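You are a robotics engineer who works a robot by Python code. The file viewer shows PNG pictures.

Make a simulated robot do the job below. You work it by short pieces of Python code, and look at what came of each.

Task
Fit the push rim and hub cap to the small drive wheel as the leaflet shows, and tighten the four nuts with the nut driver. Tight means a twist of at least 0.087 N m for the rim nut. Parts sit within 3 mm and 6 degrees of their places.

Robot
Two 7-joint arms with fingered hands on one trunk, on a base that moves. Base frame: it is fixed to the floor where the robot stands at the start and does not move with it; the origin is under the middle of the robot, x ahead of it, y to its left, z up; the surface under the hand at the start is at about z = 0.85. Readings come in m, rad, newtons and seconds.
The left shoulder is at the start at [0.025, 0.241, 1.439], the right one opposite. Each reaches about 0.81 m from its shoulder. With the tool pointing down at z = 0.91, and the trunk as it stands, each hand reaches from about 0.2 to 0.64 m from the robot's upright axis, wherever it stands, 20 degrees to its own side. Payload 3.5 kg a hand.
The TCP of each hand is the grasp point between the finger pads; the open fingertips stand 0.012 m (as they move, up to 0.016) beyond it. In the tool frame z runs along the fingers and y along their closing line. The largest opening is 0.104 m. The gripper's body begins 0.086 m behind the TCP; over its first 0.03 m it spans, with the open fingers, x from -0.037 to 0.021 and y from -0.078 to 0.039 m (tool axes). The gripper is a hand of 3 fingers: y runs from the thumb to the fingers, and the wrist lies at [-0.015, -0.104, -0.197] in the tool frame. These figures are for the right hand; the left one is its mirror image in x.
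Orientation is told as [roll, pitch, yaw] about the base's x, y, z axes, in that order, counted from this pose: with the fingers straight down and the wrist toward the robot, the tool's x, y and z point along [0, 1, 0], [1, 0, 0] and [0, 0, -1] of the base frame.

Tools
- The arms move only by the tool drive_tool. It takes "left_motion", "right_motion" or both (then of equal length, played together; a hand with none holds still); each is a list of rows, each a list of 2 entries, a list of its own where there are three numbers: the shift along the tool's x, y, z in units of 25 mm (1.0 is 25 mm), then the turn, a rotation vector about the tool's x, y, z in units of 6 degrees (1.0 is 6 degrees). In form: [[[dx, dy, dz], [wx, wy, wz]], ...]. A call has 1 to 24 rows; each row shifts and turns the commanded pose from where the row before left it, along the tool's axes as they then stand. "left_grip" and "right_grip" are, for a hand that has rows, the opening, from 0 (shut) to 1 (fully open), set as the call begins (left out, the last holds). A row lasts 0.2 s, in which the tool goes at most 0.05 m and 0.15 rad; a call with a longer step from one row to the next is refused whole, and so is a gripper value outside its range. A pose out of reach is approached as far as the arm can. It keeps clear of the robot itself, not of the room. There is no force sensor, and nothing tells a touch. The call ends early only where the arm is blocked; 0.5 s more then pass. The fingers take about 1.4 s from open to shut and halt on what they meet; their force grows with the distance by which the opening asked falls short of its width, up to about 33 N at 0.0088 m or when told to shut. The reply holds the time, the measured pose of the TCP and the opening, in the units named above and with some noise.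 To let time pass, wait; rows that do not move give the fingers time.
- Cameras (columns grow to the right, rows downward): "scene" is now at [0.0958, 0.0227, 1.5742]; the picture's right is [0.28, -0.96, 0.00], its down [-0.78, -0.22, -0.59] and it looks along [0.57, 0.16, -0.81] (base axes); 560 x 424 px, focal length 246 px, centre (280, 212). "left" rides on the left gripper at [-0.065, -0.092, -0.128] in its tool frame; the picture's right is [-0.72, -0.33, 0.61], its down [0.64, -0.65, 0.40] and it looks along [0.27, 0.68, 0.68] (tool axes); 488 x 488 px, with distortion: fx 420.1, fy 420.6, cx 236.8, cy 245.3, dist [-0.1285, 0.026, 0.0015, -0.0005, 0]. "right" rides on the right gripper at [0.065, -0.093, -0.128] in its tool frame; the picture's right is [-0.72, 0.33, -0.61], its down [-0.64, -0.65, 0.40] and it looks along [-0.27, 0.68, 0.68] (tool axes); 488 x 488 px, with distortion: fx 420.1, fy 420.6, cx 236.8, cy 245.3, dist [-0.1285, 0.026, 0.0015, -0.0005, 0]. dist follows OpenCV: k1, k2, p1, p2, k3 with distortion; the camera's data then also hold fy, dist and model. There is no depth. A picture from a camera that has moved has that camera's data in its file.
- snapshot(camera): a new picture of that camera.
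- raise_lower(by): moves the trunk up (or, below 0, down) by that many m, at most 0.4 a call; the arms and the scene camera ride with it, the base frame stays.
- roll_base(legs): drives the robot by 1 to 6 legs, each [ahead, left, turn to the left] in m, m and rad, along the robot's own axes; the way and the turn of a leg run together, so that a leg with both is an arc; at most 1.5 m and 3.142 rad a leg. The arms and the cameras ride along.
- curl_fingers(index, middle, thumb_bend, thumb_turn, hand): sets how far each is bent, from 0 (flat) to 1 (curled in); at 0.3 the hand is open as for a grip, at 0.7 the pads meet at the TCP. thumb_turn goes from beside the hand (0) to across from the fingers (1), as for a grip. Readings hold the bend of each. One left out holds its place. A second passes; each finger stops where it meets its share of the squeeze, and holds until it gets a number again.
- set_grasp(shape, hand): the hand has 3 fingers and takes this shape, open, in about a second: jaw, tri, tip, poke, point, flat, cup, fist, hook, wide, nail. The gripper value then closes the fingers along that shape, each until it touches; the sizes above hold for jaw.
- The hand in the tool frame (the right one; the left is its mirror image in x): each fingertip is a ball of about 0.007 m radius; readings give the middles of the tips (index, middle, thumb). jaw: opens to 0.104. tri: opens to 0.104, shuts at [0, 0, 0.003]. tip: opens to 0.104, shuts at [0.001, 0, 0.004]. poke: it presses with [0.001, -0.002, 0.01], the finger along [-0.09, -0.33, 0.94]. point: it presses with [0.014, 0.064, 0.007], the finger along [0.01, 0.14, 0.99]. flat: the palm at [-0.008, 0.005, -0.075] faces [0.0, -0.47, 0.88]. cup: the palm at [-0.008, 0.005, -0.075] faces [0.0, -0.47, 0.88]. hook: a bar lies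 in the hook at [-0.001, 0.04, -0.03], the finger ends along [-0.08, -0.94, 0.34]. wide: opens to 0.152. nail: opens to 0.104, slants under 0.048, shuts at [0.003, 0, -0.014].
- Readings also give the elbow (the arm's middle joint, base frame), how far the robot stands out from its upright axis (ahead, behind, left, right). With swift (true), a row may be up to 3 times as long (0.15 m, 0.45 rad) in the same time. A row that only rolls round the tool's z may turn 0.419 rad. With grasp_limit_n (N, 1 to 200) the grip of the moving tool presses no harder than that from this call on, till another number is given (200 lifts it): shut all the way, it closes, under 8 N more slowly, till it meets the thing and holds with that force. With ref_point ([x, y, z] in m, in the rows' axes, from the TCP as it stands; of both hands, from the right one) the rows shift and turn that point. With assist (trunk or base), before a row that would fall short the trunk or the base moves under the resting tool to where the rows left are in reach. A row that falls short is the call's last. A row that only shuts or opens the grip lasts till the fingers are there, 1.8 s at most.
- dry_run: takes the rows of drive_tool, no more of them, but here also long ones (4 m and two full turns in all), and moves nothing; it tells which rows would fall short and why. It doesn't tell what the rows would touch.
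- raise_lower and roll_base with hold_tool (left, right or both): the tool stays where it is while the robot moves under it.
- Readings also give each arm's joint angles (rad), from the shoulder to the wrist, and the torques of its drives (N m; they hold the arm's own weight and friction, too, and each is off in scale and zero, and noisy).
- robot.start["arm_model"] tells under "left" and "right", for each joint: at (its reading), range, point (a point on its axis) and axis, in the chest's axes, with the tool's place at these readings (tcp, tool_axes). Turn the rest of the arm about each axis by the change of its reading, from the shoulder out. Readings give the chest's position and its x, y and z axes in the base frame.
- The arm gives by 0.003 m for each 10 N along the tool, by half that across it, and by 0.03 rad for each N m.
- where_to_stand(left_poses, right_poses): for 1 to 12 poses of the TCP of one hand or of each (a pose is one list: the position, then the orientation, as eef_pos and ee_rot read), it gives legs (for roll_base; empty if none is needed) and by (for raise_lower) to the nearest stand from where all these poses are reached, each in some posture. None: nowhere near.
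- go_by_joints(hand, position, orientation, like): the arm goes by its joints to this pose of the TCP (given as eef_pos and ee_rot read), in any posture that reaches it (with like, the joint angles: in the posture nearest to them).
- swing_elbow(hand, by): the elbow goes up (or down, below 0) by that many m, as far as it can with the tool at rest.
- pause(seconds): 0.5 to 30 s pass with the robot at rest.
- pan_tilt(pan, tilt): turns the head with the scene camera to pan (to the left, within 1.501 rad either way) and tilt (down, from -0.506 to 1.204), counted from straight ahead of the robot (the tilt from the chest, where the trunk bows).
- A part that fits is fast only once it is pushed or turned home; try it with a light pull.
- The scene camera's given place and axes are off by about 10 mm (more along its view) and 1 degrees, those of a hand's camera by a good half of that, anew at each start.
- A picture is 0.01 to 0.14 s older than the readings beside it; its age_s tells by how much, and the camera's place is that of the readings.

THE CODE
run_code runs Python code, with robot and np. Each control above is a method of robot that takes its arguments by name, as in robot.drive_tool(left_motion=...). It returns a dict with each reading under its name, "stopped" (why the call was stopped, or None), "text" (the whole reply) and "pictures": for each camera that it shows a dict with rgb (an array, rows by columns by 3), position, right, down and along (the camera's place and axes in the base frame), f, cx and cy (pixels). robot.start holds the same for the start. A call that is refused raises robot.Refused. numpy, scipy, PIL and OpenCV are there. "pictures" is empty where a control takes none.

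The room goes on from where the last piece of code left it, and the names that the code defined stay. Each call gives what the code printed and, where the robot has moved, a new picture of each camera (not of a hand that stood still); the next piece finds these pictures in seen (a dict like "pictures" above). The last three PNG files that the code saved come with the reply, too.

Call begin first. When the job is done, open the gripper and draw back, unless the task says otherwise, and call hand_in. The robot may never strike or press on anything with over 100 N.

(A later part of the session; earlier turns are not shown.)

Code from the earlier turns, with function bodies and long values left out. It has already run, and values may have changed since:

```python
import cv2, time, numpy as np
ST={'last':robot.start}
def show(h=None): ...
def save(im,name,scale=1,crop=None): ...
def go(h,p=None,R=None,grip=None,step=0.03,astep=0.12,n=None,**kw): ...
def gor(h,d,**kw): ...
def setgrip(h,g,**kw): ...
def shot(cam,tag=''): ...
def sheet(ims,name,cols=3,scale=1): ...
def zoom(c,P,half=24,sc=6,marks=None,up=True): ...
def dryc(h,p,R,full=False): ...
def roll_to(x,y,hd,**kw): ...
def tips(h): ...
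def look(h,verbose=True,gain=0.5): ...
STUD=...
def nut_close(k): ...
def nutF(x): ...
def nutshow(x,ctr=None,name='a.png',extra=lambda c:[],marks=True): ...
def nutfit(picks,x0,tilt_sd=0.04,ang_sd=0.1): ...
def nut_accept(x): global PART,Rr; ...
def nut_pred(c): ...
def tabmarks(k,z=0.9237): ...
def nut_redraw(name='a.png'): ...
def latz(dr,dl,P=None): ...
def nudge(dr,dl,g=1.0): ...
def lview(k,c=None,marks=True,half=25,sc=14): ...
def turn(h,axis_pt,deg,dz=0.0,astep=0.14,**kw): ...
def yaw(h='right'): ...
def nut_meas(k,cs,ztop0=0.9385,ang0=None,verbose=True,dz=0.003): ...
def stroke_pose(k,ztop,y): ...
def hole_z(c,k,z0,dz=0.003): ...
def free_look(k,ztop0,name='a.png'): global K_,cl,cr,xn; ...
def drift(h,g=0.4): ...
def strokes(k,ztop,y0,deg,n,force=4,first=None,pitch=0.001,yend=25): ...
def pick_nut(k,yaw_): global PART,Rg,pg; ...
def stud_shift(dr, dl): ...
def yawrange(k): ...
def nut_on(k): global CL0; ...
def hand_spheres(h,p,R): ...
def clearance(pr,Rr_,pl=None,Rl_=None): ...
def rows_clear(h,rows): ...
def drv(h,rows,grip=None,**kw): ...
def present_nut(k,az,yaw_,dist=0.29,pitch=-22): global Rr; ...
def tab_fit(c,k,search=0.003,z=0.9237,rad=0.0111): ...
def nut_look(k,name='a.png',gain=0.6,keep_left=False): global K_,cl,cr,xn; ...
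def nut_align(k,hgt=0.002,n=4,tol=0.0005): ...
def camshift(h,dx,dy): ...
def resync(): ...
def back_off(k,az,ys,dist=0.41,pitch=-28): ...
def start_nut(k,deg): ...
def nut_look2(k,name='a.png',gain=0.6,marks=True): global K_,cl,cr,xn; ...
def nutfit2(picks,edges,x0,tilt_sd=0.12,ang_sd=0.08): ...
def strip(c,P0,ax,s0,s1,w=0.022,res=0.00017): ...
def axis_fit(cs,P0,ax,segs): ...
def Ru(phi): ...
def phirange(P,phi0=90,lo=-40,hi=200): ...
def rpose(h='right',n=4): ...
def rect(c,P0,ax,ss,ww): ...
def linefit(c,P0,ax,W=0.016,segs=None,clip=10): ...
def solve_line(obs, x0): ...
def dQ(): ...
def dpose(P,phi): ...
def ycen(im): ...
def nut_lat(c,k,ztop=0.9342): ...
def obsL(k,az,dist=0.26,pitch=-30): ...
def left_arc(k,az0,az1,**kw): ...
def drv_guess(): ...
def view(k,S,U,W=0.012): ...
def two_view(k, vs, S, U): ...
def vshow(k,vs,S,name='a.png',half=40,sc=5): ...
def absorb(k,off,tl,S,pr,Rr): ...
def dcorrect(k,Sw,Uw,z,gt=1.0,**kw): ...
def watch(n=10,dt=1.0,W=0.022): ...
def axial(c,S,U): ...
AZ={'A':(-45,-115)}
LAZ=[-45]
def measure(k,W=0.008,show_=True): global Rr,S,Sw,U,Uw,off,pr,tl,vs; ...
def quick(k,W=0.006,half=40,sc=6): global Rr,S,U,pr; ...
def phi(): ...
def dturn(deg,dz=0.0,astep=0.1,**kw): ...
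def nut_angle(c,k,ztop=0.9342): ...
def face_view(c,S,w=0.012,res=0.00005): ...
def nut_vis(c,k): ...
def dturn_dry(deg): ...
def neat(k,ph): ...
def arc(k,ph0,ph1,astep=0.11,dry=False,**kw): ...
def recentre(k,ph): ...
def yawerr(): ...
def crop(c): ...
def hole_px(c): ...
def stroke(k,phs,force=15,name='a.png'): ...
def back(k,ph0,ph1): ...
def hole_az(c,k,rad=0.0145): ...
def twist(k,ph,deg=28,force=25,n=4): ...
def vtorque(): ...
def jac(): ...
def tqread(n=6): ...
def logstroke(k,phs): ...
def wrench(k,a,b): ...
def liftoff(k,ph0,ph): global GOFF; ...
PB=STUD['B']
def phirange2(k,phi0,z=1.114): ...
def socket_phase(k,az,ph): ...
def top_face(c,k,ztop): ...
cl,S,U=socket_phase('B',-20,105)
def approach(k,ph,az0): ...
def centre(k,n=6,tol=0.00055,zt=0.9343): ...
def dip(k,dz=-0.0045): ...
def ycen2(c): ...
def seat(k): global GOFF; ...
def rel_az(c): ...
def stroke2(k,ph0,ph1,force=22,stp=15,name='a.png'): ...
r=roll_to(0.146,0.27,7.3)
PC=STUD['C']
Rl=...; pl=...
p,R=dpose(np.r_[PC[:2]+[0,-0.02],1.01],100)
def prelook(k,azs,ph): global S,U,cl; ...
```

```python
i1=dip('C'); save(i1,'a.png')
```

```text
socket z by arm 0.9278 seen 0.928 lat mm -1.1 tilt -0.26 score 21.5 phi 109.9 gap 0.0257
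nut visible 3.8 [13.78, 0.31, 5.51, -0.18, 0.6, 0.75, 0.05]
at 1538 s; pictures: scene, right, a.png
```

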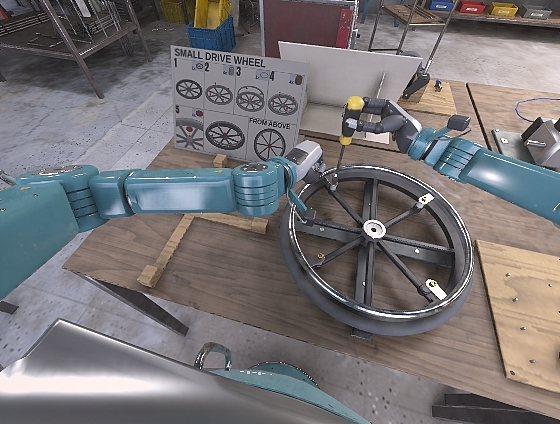

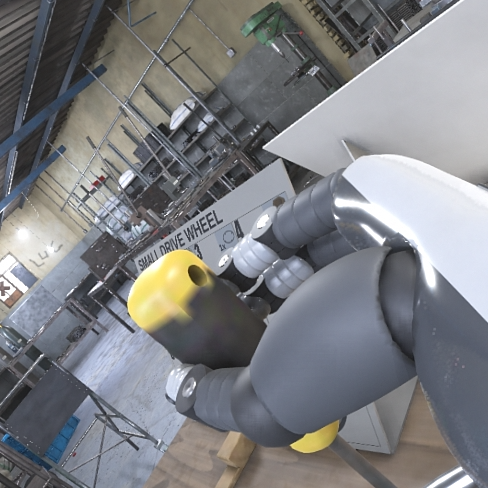

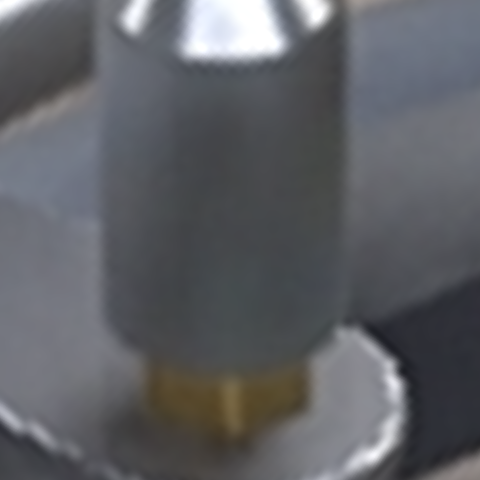

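```python
left_arc('C',LAZ[0],-60); LAZ[0]=-60
gor('right',[0,0,0.0015])
ph=seat('C'); print(arc('C',ph,115,dry=True))
arc('C',ph,115); recentre('C',115)
print([round(float(clearance(*neat('C',a))),3) for a in (30,45,60,100,115)],arc('C',115,35,dry=True))
ph=stroke2('C',115,40,name='a.png')
arc('C',ph,115); recentre('C',115)
ph=stroke2('C',115,40,name='c.png')
```

```text
socket z by arm 0.9257 seen 0.926 lat mm -0.91 tilt -0.09 score 18.9 phi 109.8 gap 0.0257
socket z by arm 0.9235 seen 0.9237 lat mm -0.96 tilt 0.07 score 19.2 phi 109.6 gap 0.0257
nut visible 0.0
socket z by arm 0.9239 seen 0.9221 lat mm -1.04 tilt 0.2 score 20.7 phi 109.7 gap 0.0352
every row is in reach
[0.049, 0.051, 0.053, 0.054, 0.053] every row is in reach
open: hole 43
phi 115 yaw err 0.1 gap 0.0268 shift px [0. 0.] hole 42 tq6 0.63
phi 100 yaw err 0.14 gap 0.0245 shift px [ 1. -1.] hole 41 tq6 0.83
phi 85 yaw err 0.02 gap 0.0244 shift px [ 3. -1.] hole 39 tq6 1.06
phi 70 yaw err -0.05 gap 0.024 shift px [ 2. -2.] hole 39 tq6 1.62
phi 55 yaw err 0.11 gap 0.0245 shift px [ 1. -0.] hole 40 tq6 0.58
phi 40 yaw err -0.08 gap 0.0245 shift px [1. 0.] hole 40 tq6 0.6
open: hole 41
socket z by arm 0.9244 seen 0.9221 lat mm -1.08 tilt 0.18 score 19.1 phi 39.9 gap 0.0531
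open: hole -33
phi 115 yaw err 0.04 gap 0.0249 shift px [0. 0.] hole -33 tq6 0.39
phi 100 yaw err -0.03 gap 0.0229 shift px [-1. -1.] hole -34 tq6 0.1
phi 85 yaw err 0.42 gap 0.0229 shift px [-2. -2.] hole -34 tq6 0.14
phi 70 yaw err 0.18 gap 0.0229 shift px [-2.  1.] hole -35 tq6 0.15
phi 55 yaw err 0.05 gap 0.0229 shift px [-2.  1.] hole -32 tq6 0.1
phi 40 yaw err 0.04 gap 0.0229 shift px [-2.  2.] hole -33 tq6 0.0
open: hole -33
socket z by arm 0.9231 seen 0.9219 lat mm -1.11 tilt 0.33 score 20.2 phi 40.1 gap 0.052
at 1569 s; pictures: scene, right, left, b.png, a.png, c.png
```

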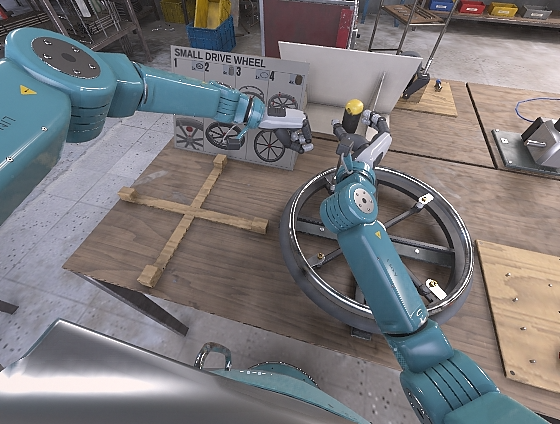

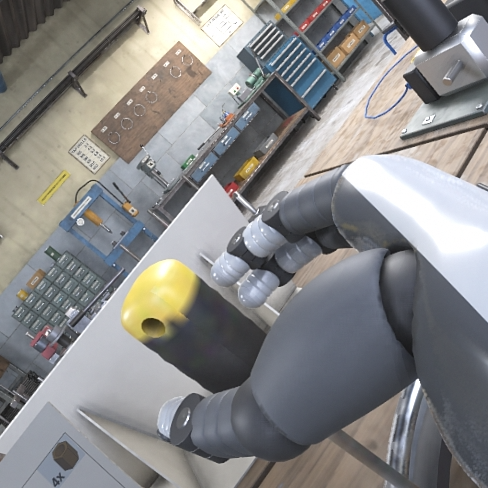

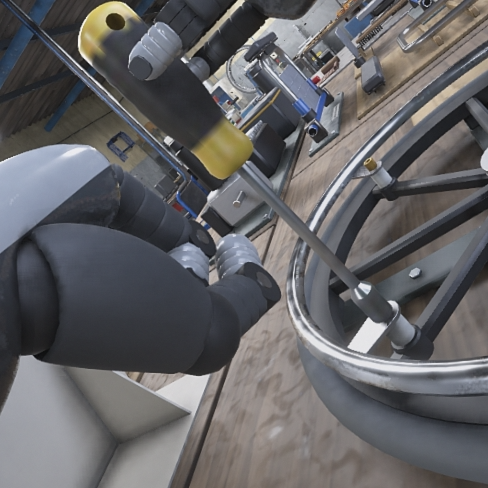

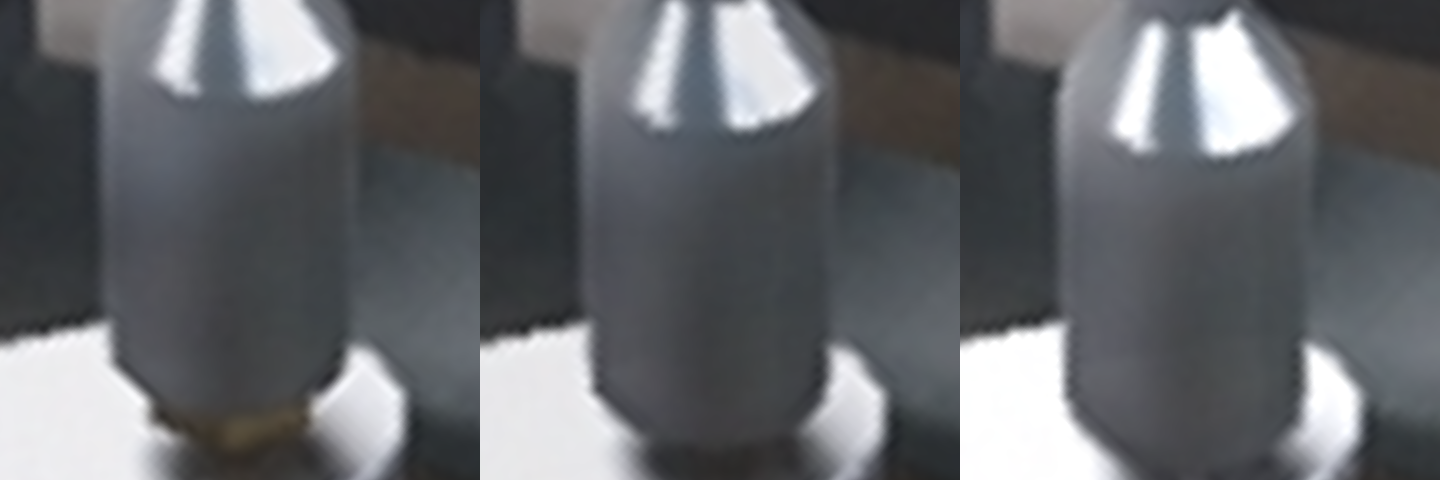

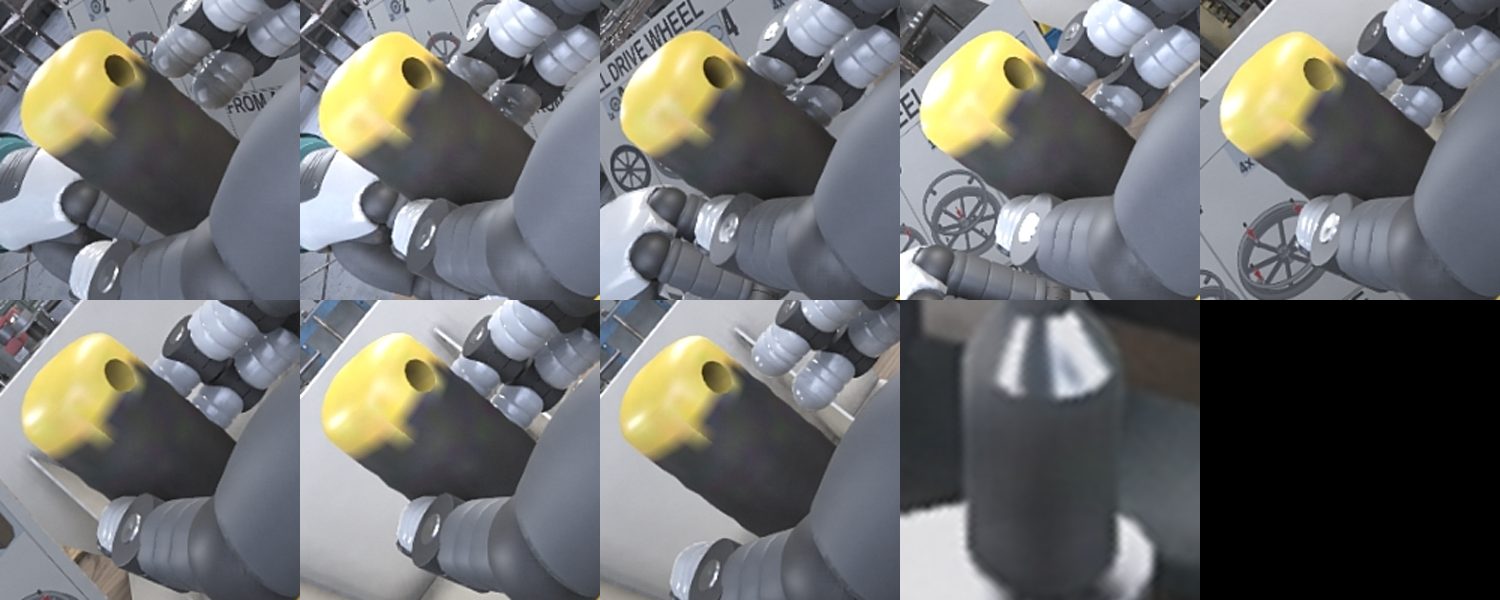

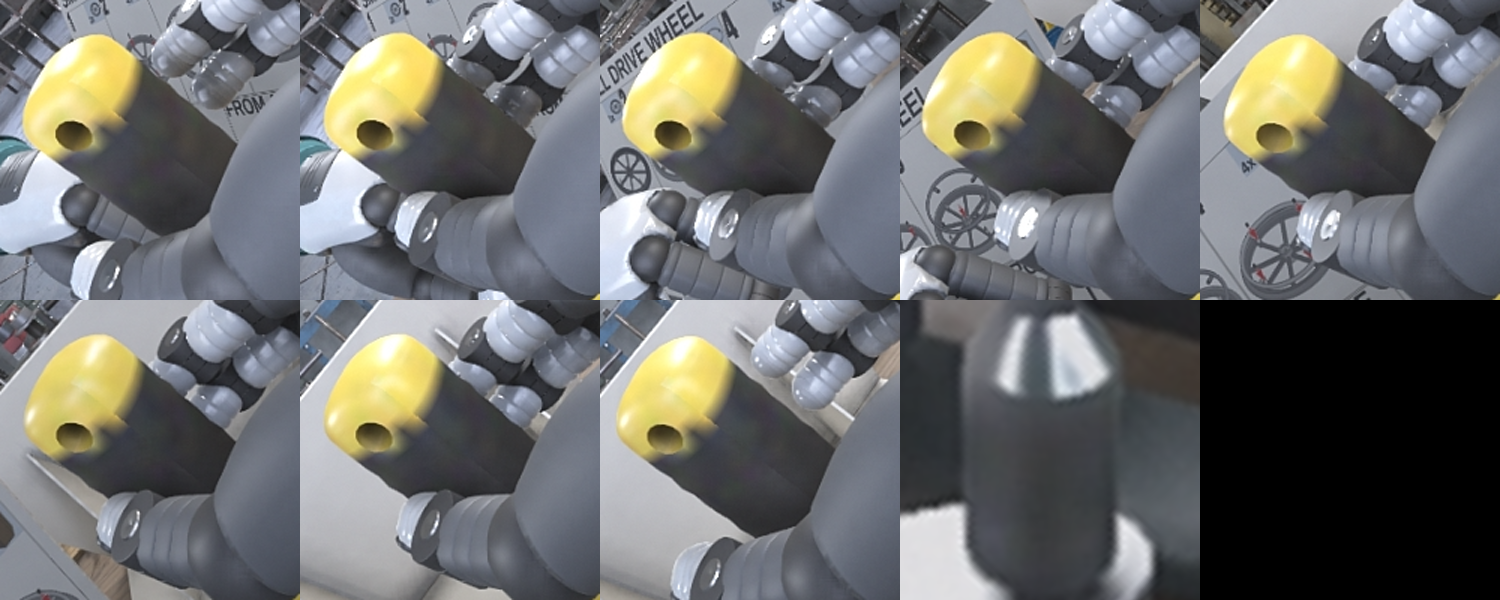

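```python
arc('C',ph,115); recentre('C',115)
ph=stroke2('C',115,40,force=25); print(ST['last']['right_joint angles'],jac()[0][5].round(2))
```

```text
open: hole None
phi 115 yaw err -0.02 gap 0.0237 shift px [0. 0.] hole None tq6 0.38
phi 100 yaw err 0.2 gap 0.0232 shift px [0. 2.] hole None tq6 0.46
phi 85 yaw err 0.13 gap 0.0232 shift px [1. 1.] hole None tq6 0.64
phi 70 yaw err 0.35 gap 0.0233 shift px [-0. -0.] hole None tq6 0.76
phi 55 yaw err 0.05 gap 0.0235 shift px [-0.  2.] hole None tq6 0.63
phi 40 yaw err 0.04 gap 0.0235 shift px [-1.  1.] hole None tq6 0.43
open: hole None
socket z by arm 0.9241 seen 0.9218 lat mm -0.69 tilt 0.37 score 20.0 phi 40.0 gap 0.0546
[0.48, -0.086, -0.675, 1.63, -0.986, -0.887, 2.583] [ 0.03 -0.53  0.85]
at 1582 s; pictures: scene, a.png
```

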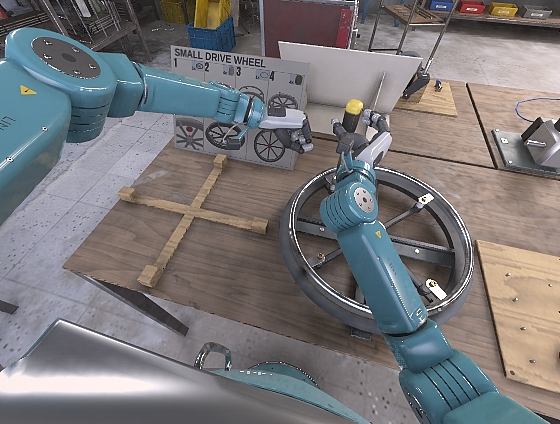

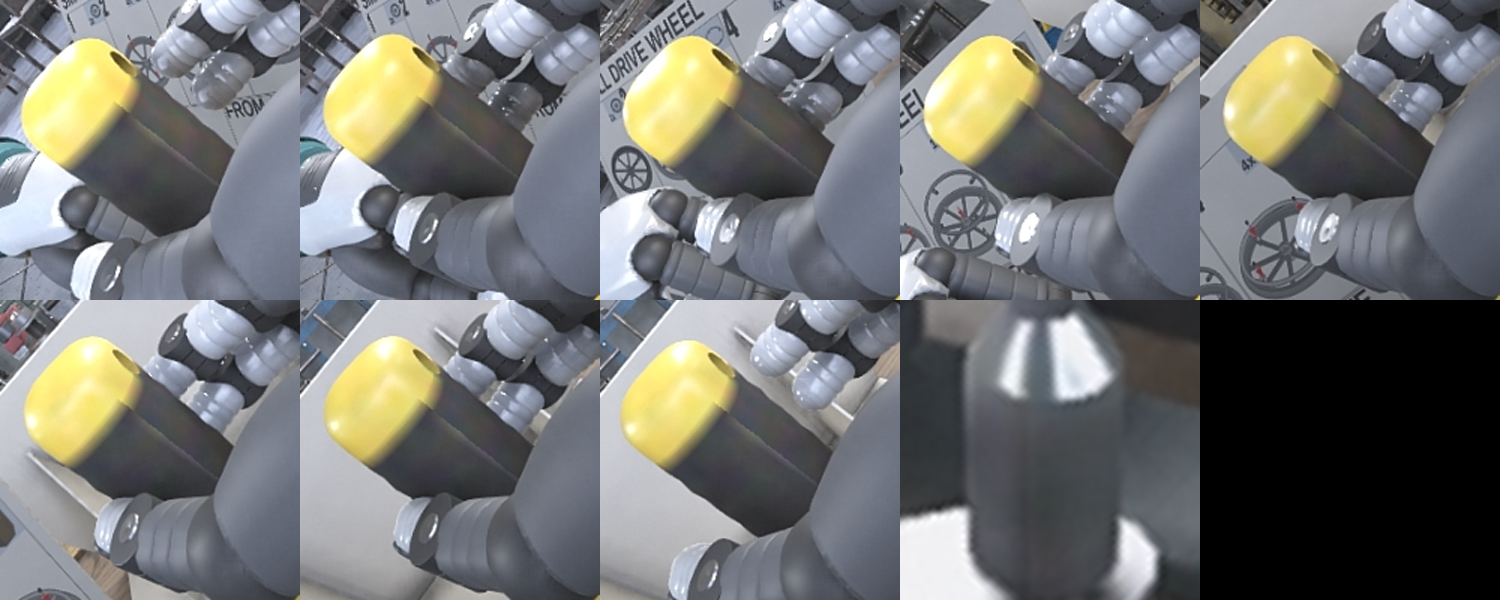

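```python
arc('C',ph,115); recentre('C',115)
ph=stroke2('C',115,40,force=27); print(ST['last']['right_joint angles'],jac()[0][5].round(2))
```

```text
open: hole -14
phi 115 yaw err -0.13 gap 0.0246 shift px [0. 0.] hole -14 tq6 0.34
phi 100 yaw err 0.2 gap 0.0206 shift px [ 2. -1.] hole -11 tq6 0.54
phi 85 yaw err 0.19 gap 0.0205 shift px [ 2. -2.] hole -8 tq6 1.04
phi 70 yaw err 0.18 gap 0.0206 shift px [ 1. -2.] hole -4 tq6 0.91
phi 55 yaw err 0.11 gap 0.0211 shift px [-1. -1.] hole -2 tq6 0.81
phi 40 yaw err 0.27 gap 0.0211 shift px [-1.  0.] hole -1 tq6 0.63
open: hole 1
socket z by arm 0.9236 seen 0.922 lat mm -1.25 tilt 0.15 score 20.0 phi 40.3 gap 0.0538
[0.464, -0.099, -0.649, 1.627, -0.997, -0.855, 2.569] [ 0.03 -0.54  0.84]
at 1596 s; pictures: scene, a.png
```

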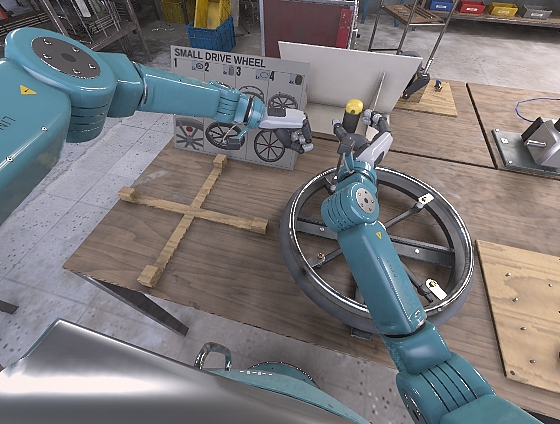

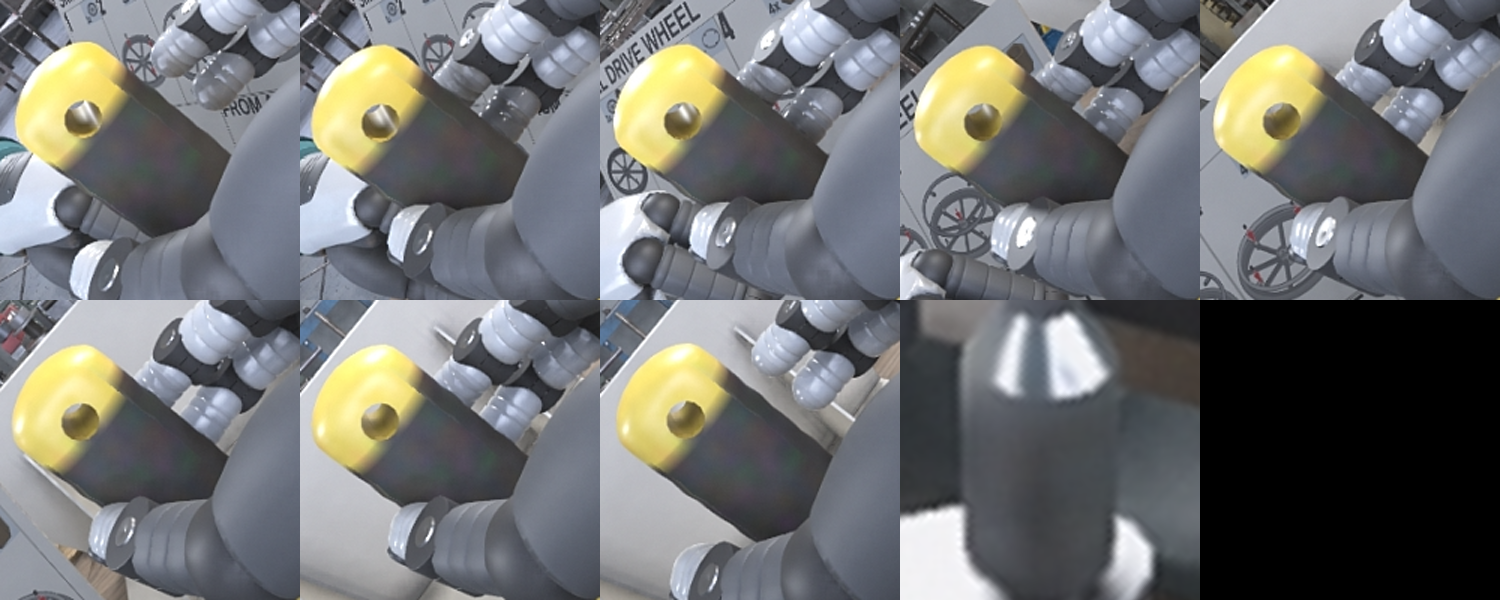

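```python
arc('C',ph,115); recentre('C',115)
ph=stroke2('C',115,40,force=27); print(ST['last']['right_joint angles'],jac()[0][5].round(2))
```

```text
open: hole None
phi 115 yaw err 0.1 gap 0.0221 shift px [0. 0.] hole None tq6 0.35
phi 100 yaw err 0.08 gap 0.0211 shift px [1. 0.] hole None tq6 0.56
phi 85 yaw err -0.21 gap 0.0212 shift px [ 1. -1.] hole None tq6 0.63
phi 70 yaw err 0.06 gap 0.0211 shift px [-1. -2.] hole None tq6 0.55
phi 55 yaw err 0.22 gap 0.0207 shift px [-1. -1.] hole None tq6 0.61
phi 40 yaw err 0.21 gap 0.0203 shift px [-1. -1.] hole None tq6 0.1
open: hole None
socket z by arm 0.9235 seen 0.9219 lat mm -1.28 tilt 0.24 score 20.6 phi 39.9 gap 0.0534
[0.466, -0.106, -0.648, 1.616, -1.011, -0.85, 2.576] [ 0.03 -0.53  0.85]
at 1609 s; pictures: scene, a.png
```

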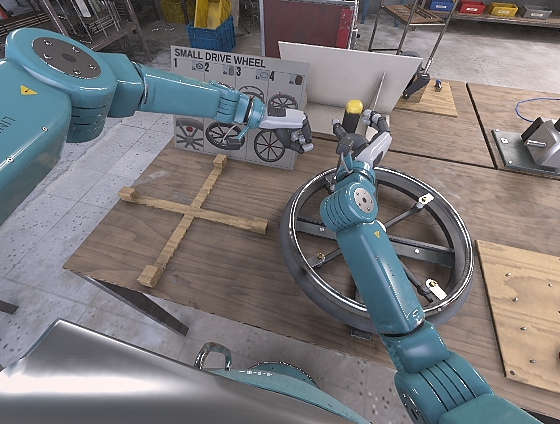

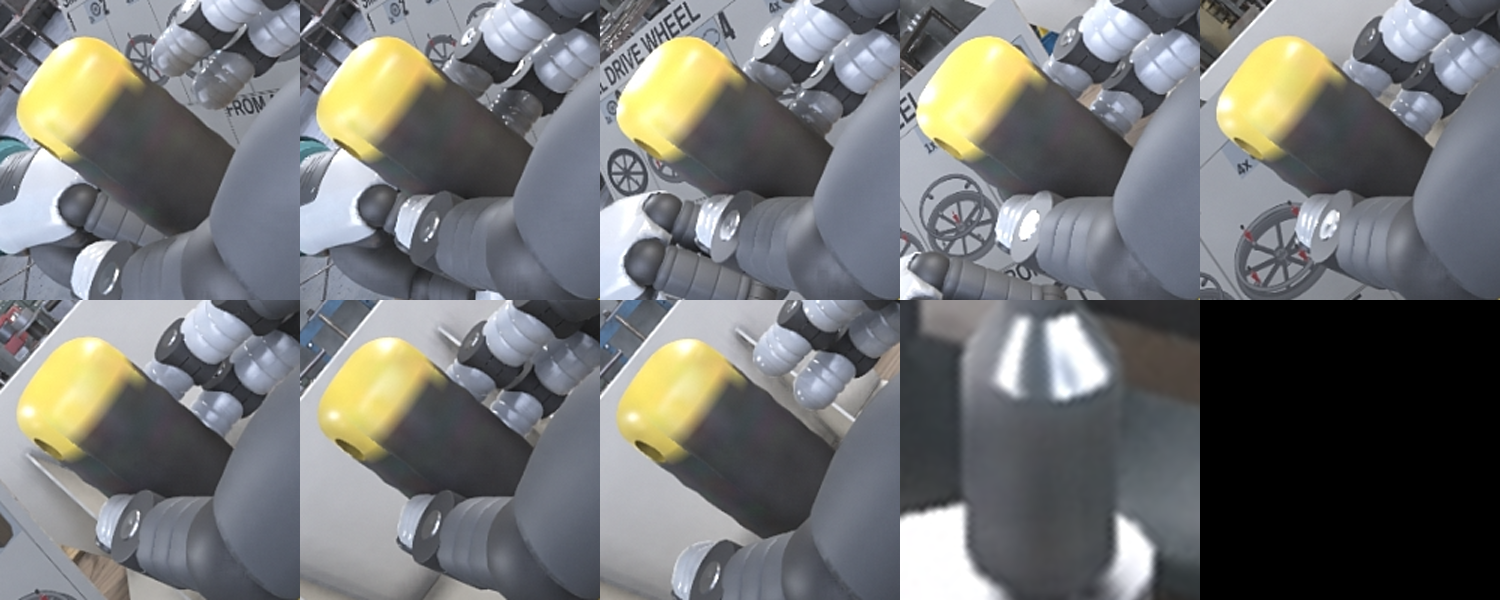

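```python
def final(k,ph_now,ph0,ph1,force=28,n=5):
    phs=list(np.linspace(ph0,ph1,n+1))
    arc(k,ph_now,ph0+6); arc(k,ph0+6,ph0); recentre(k,ph0)
    free=logstroke(k,phs); arc(k,ph1,ph0+6); arc(k,ph0+6,ph0); c0=shot('right')
    setgrip('right',0.0,grasp_limit_n=force); load=logstroke(k,phs); setgrip('right',0.52); c1=shot('right')
    for a,b in zip(load,free):
        az=a['J'][0][4:,2]; d=(a['T']-b['T'])[4:]; axs=a['J'][0][4:]; M=np.linalg.lstsq(np.r_[axs,0.15*np.eye(3)],np.r_[d,0,0,0],rcond=None)[0]
        print(round(a['ph']),'wrist moment about z',round(-M[2],2),'(x,y',M[:2].round(2),') dyaw',round(a['e'][2]-b['e'][2],2),'= N m',round((a['e'][2]-b['e'][2])/1.72,2),'gap',a['gap'])
    c,i=quick(k,W=0.012,half=24,sc=10)
    sheet([crop(c0)]+[a['im'] for a in load]+[crop(c1),cv2.resize(i,(300,300))],'a.png',5); return ph1
ph=final('C',ph,80,40)
```

```text
80 wrist moment about z 0.06 (x,y [-0.02  0.  ] ) dyaw -0.0 = N m -0.0 gap 0.0291
72 wrist moment about z -0.01 (x,y [-0.02  0.08] ) dyaw -0.06 = N m -0.03 gap 0.0259
64 wrist moment about z 0.08 (x,y [ 0.01 -0.08] ) dyaw 0.29 = N m 0.17 gap 0.0254
56 wrist moment about z 0.31 (x,y [-0.26  0.43] ) dyaw 0.23 = N m 0.13 gap 0.0253
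48 wrist moment about z 0.37 (x,y [-0.11  0.2 ] ) dyaw 0.11 = N m 0.07 gap 0.0253
40 wrist moment about z 0.12 (x,y [-0.11  0.13] ) dyaw 0.29 = N m 0.17 gap 0.0253
socket z by arm 0.9233 seen 0.9217 lat mm -0.98 tilt 0.07 score 20.6 phi 39.8 gap 0.0523
at 1626 s; pictures: scene, a.png
```

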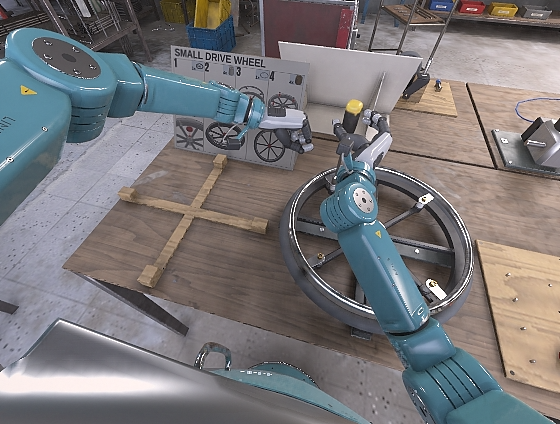

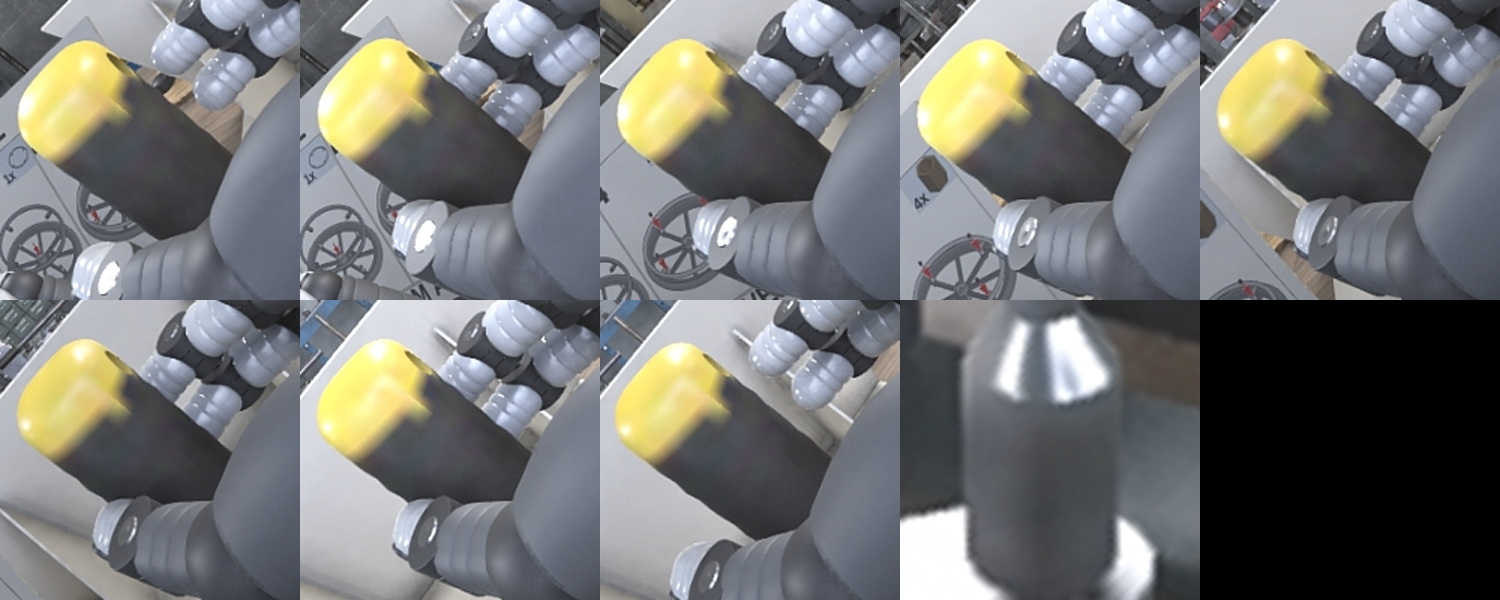

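```python
ph=final('C',ph,80,40)
```

```text
80 wrist moment about z 0.18 (x,y [ 0.06 -0.08] ) dyaw -0.06 = N m -0.03 gap 0.0258
72 wrist moment about z 0.16 (x,y [0.02 0.02] ) dyaw 0.29 = N m 0.17 gap 0.0219
64 wrist moment about z 0.04 (x,y [ 0.38 -0.51] ) dyaw 0.0 = N m 0.0 gap 0.0222
56 wrist moment about z 0.28 (x,y [ 0.34 -0.72] ) dyaw 0.69 = N m 0.4 gap 0.0222
48 wrist moment about z 0.51 (x,y [ 0.15 -0.69] ) dyaw 0.17 = N m 0.1 gap 0.022
40 wrist moment about z 0.48 (x,y [ 0.03 -0.13] ) dyaw 0.46 = N m 0.27 gap 0.022
socket z by arm 0.9219 seen 0.9219 lat mm -1.18 tilt 0.57 score 19.5 phi 39.9 gap 0.0531
at 1645 s; pictures: scene, a.png
```

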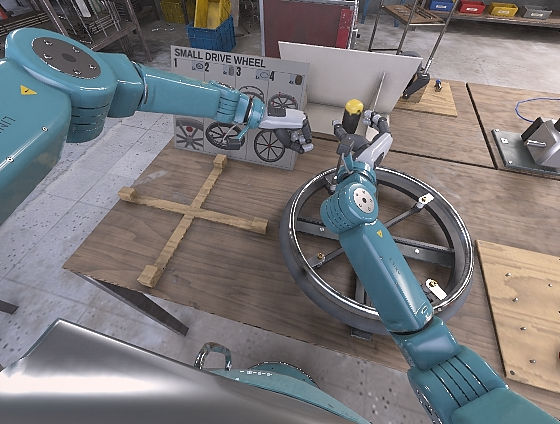

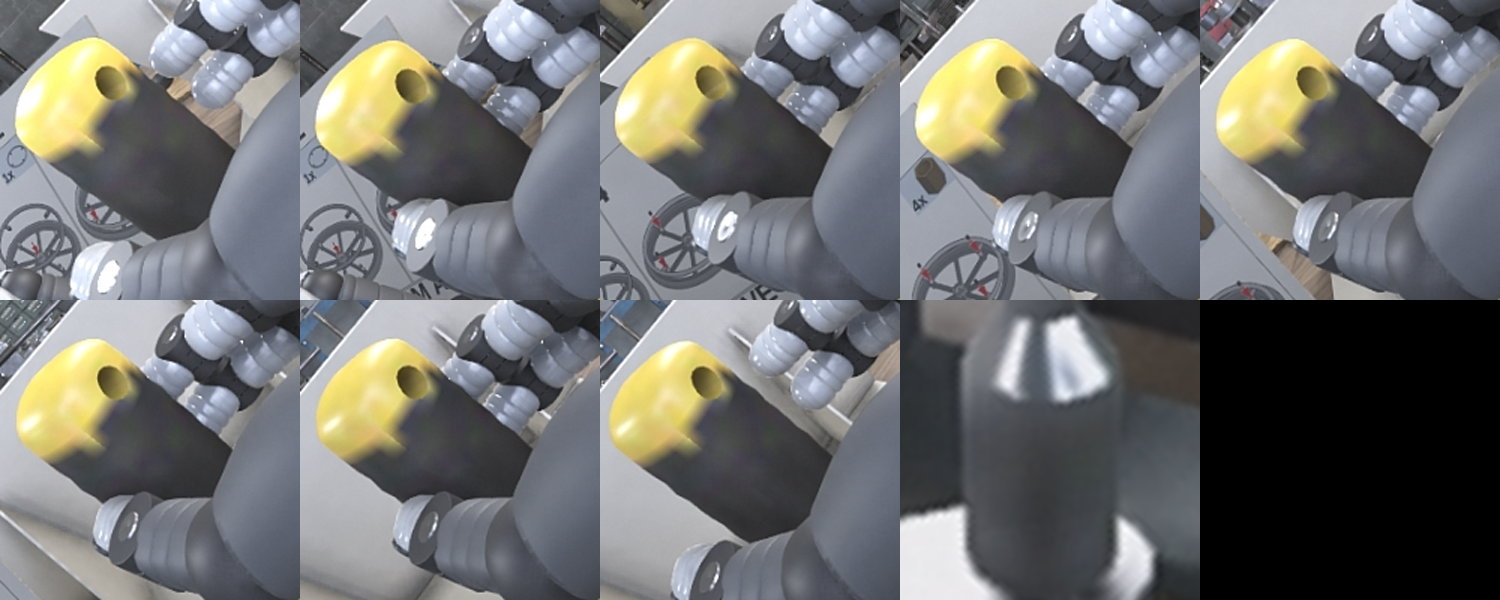

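```python
def sliptest(k,ph_now,ph0,deg=24,force=14):
    arc(k,ph_now,ph0); recentre(k,ph0); c0=shot('right'); ims=[crop(c0)]; hs=[rel_az(c0)]
    setgrip('right',0.0,grasp_limit_n=force); ph=ph0
    for p_ in np.linspace(ph0,ph0-deg,4):
        if p_!=ph: arc(k,ph,p_,astep=0.05)
        ph=p_; c=shot('right'); ims.append(crop(c)); hs.append(rel_az(c))
    setgrip('right',0.52); arc(k,ph,ph0); c1=shot('right'); ims.append(crop(c1)); hs.append(rel_az(c1))
    print('hole: open, gripped ..., open again',hs); sheet(ims,'a.png',6); return ph0
ph=sliptest('C',ph,90)
```

```text
hole: open, gripped ..., open again [-9, -10, -6, -3, -1, -20]
at 1654 s; pictures: scene, right, a.png
```

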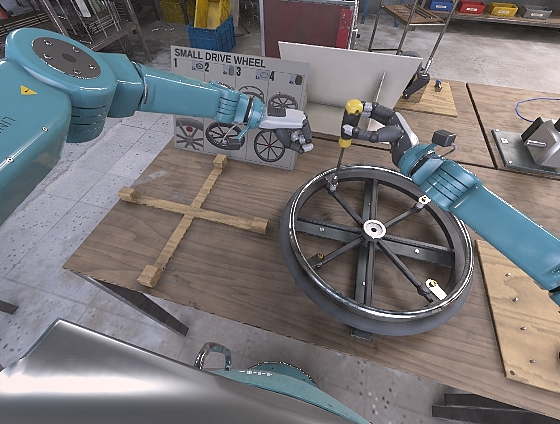

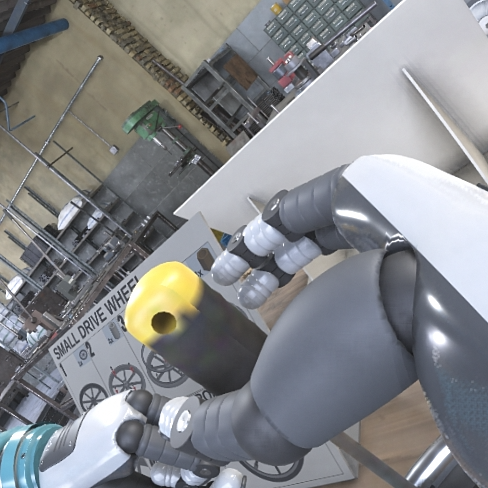

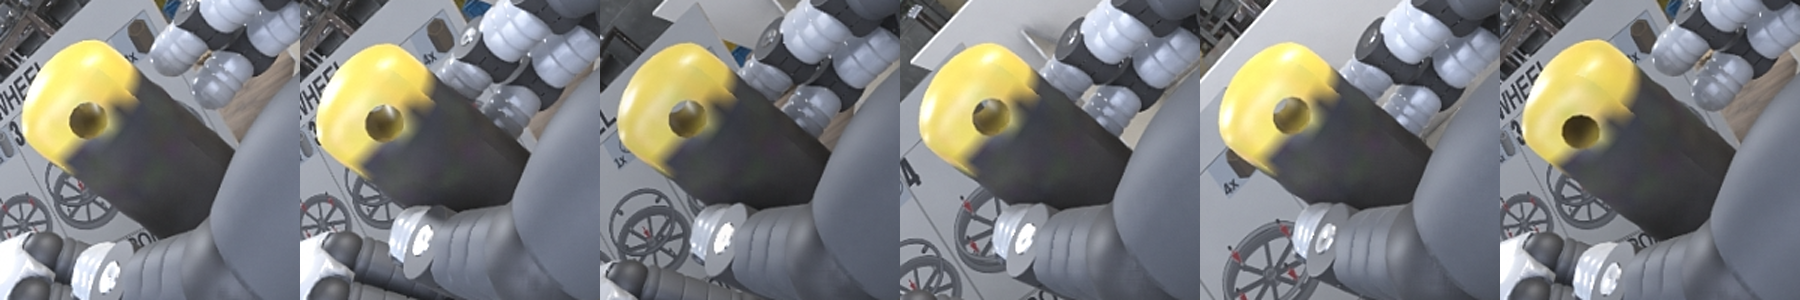

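```python
ph=final('C',ph,80,40)
import shutil,os
im_a=cv2.imread('a.png'); save(cv2.cvtColor(im_a,cv2.COLOR_BGR2RGB),'b.png')
ph=sliptest('C',ph,52,force=14,deg=21)
```

```text
80 wrist moment about z -0.04 (x,y [0.05 0.01] ) dyaw 0.06 = N m 0.03 gap 0.0239
72 wrist moment about z 0.08 (x,y [-0.19  0.17] ) dyaw 0.29 = N m 0.17 gap 0.0233
64 wrist moment about z 0.67 (x,y [ 0.02 -0.09] ) dyaw 0.63 = N m 0.37 gap 0.0227
56 wrist moment about z 0.75 (x,y [ 0.   -0.02] ) dyaw 0.46 = N m 0.27 gap 0.0234
48 wrist moment about z 0.49 (x,y [ 0.09 -0.17] ) dyaw 0.57 = N m 0.33 gap 0.0235
40 wrist moment about z 0.73 (x,y [-0.13  0.1 ] ) dyaw 0.8 = N m 0.47 gap 0.0235
socket z by arm 0.923 seen 0.9218 lat mm -0.97 tilt 0.0 score 20.0 phi 40.1 gap 0.0531
hole: open, gripped ..., open again [-10, -10, -6, 2, 4, -17]
at 1681 s; pictures: scene, right, b.png, a.png
```

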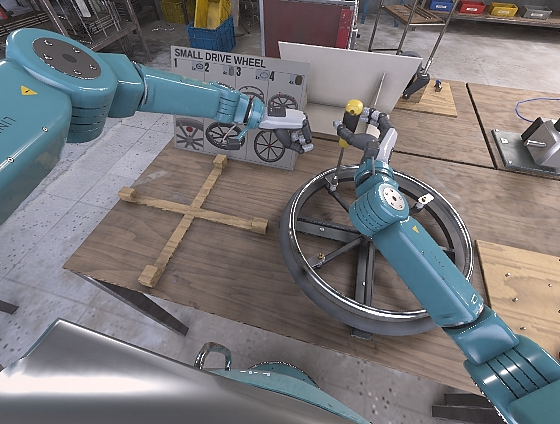

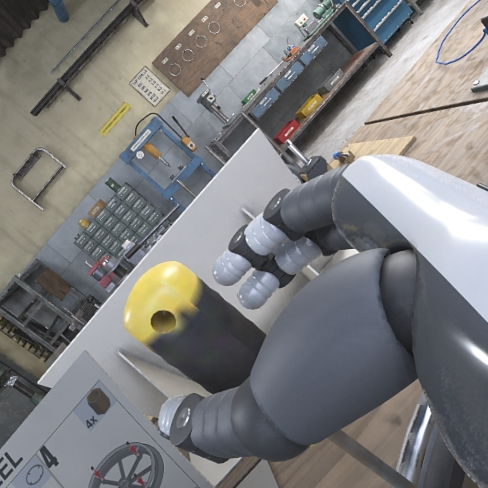

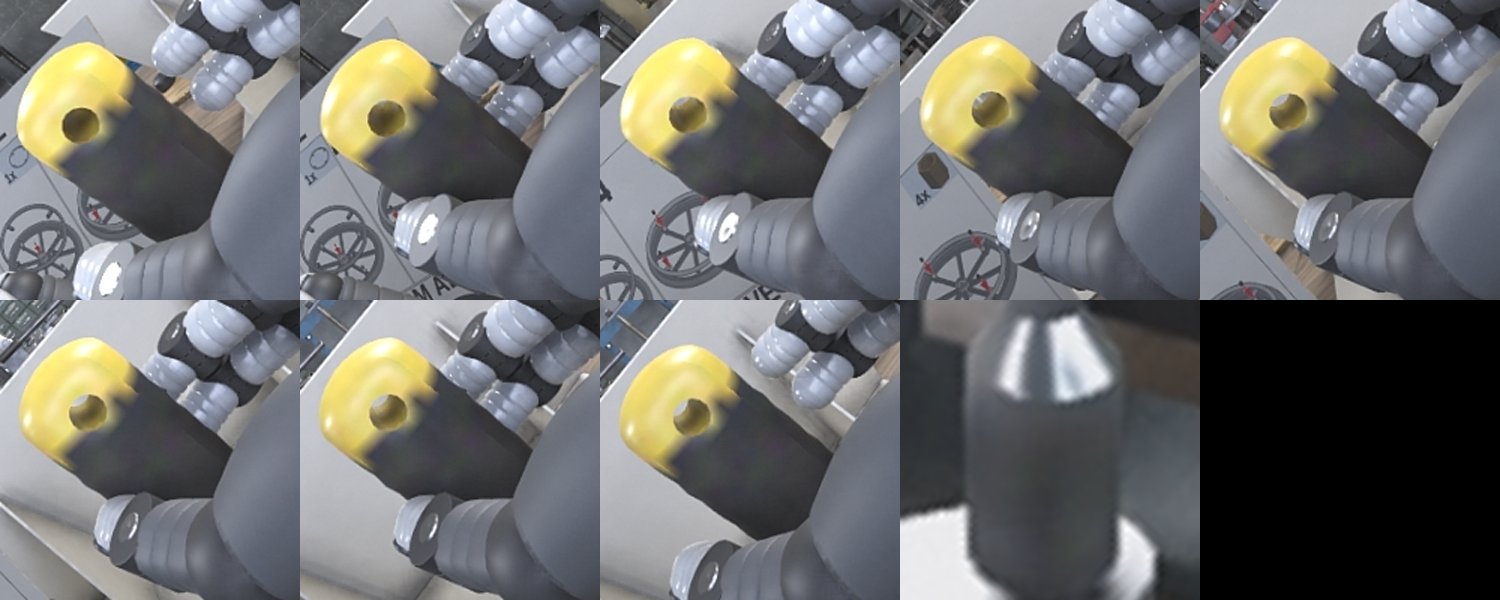

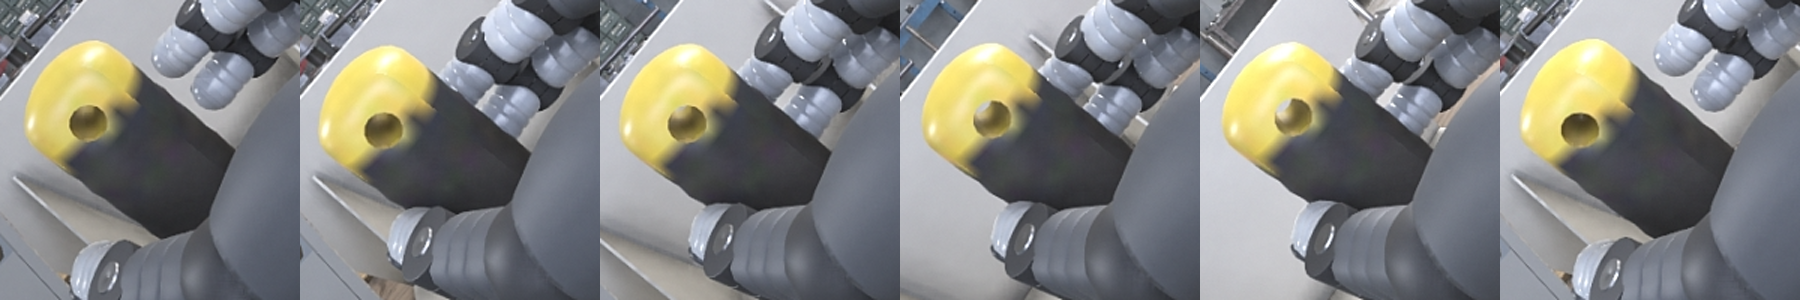

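```python
aC=liftoff('C',ph,85)
gor('right',[0,0,0.02],step=0.01)
measure('C',W=0.022,show_=False)
PD=STUD['D']; AZ['D']=(-45,-110)
for az in (-45,-80,-110):
    pl,Rl=obsL('D',az); print(az,pl.round(3),[round(float(clearance(*neat('D',a),pl,Rl)),3) for a in (70,100,140,178)],dryc('left',pl,Rl)[:150])
print(phirange2('D',120)); print(LAZ); show()
```

```text
[[0.009, 0.0158, 0.0041], [-0.0078, 0.0155, 0.004], [-0.0001, -0.021, 0.0033]]
[[0.0083, 0.0155, 0.0034], [-0.009, 0.0162, 0.0039], [-0.0001, -0.021, 0.0033]]
socket z by arm 0.9277 seen 0.9276 lat mm -1.09 tilt 0.71 score 18.7 phi 85.4 gap 0.0227
socket z by arm 0.9446 seen 0.9447 lat mm -0.03 tilt 0.42 score 21.3 phi 85.2 gap 0.0227
nut C angle -6.7 top 0.9326 HEXOFF if no roll 28.1
note: pose error left [-4.7087 -2.1431 -2.1544] [ 0.1362 -0.1002  0.1219]
off mm [-2.    0.75] z 0.9637 tilt [ 0.56 -0.33] ax [-0.7 -0.8] scores [np.float64(20.9), np.float64(22.9)] nut d [np.float64(-1.3), np.float64(-0.55)] s0 [-0.1923 -0.0033 -0.002 ] u [ 1.     0.007 -0.012]
-45 [0.505 0.393 1.013] [0.05, 0.051, 0.049, 0.045] every row is in reach
-80 [0.558 0.391 1.013] [0.051, 0.05, 0.046, 0.018] every row is in reach
-110 [0.596 0.365 1.013] [0.05, 0.047, 0.024, -0.001] every row is in reach
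[(186.0, 'joint 6 at its end (1 is at the shoulder)'), (66.0, "the arm would meet the robot's body")]
[-3]
left p [0.6767 0.3832 1.0107] rpy [  0.2 -30.1  -8. ] gap 0.0 q [0.977, 0.576, -1.316, 1.988, -0.07, -1.145, 1.264] t 1691.5
right p [0.7578 0.342  1.1562] rpy [89.7  0.1 -4.8] gap 0.0227 q [1.023, 0.524, -1.114, 1.567, 0.007, -0.194, 2.592] t 1691.5
at 1692 s; pictures: scene, right, left, a.png
```

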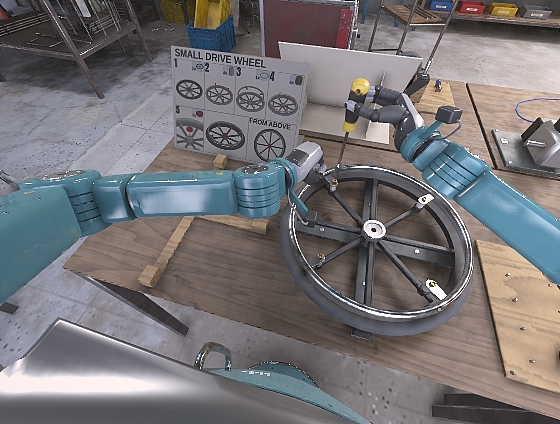

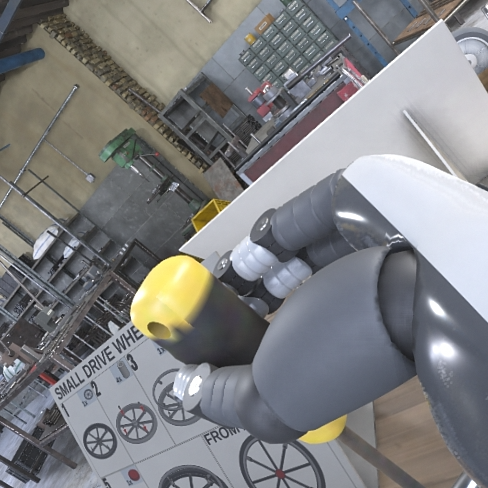

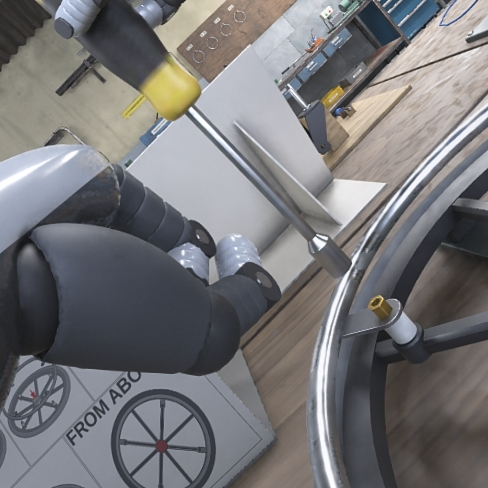

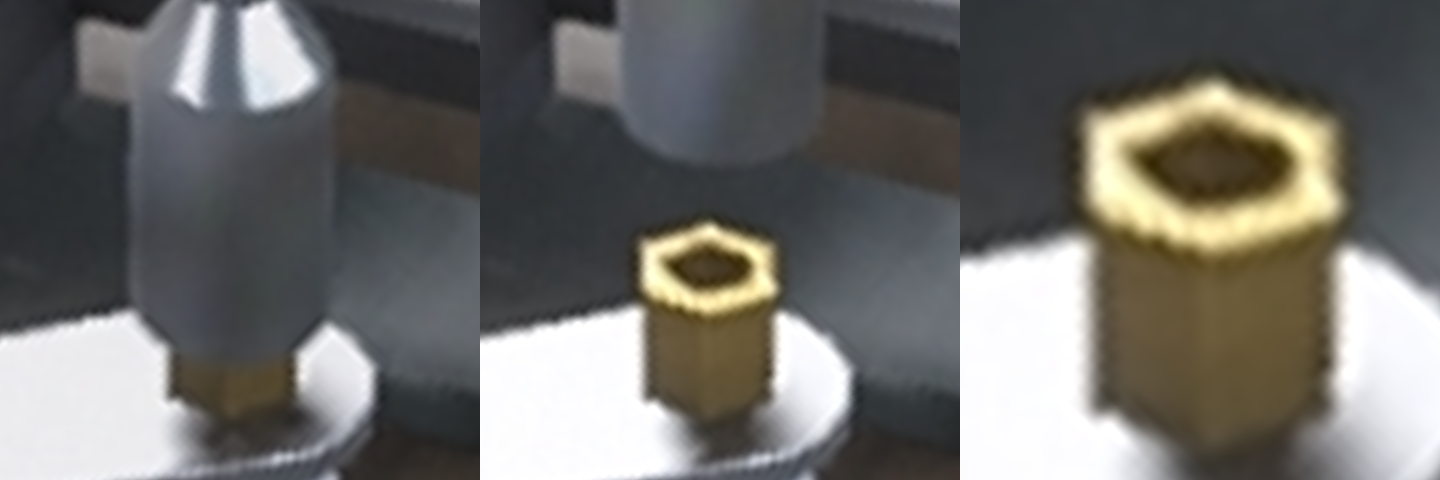

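```python
pl,Rl=obsL('D',-45); go('left',pl+[0,0.03,0.01],Rl); look('left',False)
p,R=dpose(np.r_[PD[:2]+[0.02,-0.03],1.01],120); print(dryc('right',p,R)); go('right',p,R,step=0.015,astep=0.06)
prelook('D',(-80,-45),130)
```

```text
every row is in reach
az -80 nut->camera azimuth 103.3 angle -22.4 top 0.9341 nloc 1
az -45 nut->camera azimuth 137.6 angle -16.2 top 0.9329 nloc 5
every row is in reach
every row is in reach
phi 129.75799665349246 socket->camera azimuth 136.9
at 1703 s; pictures: scene, right, left, a.png
```

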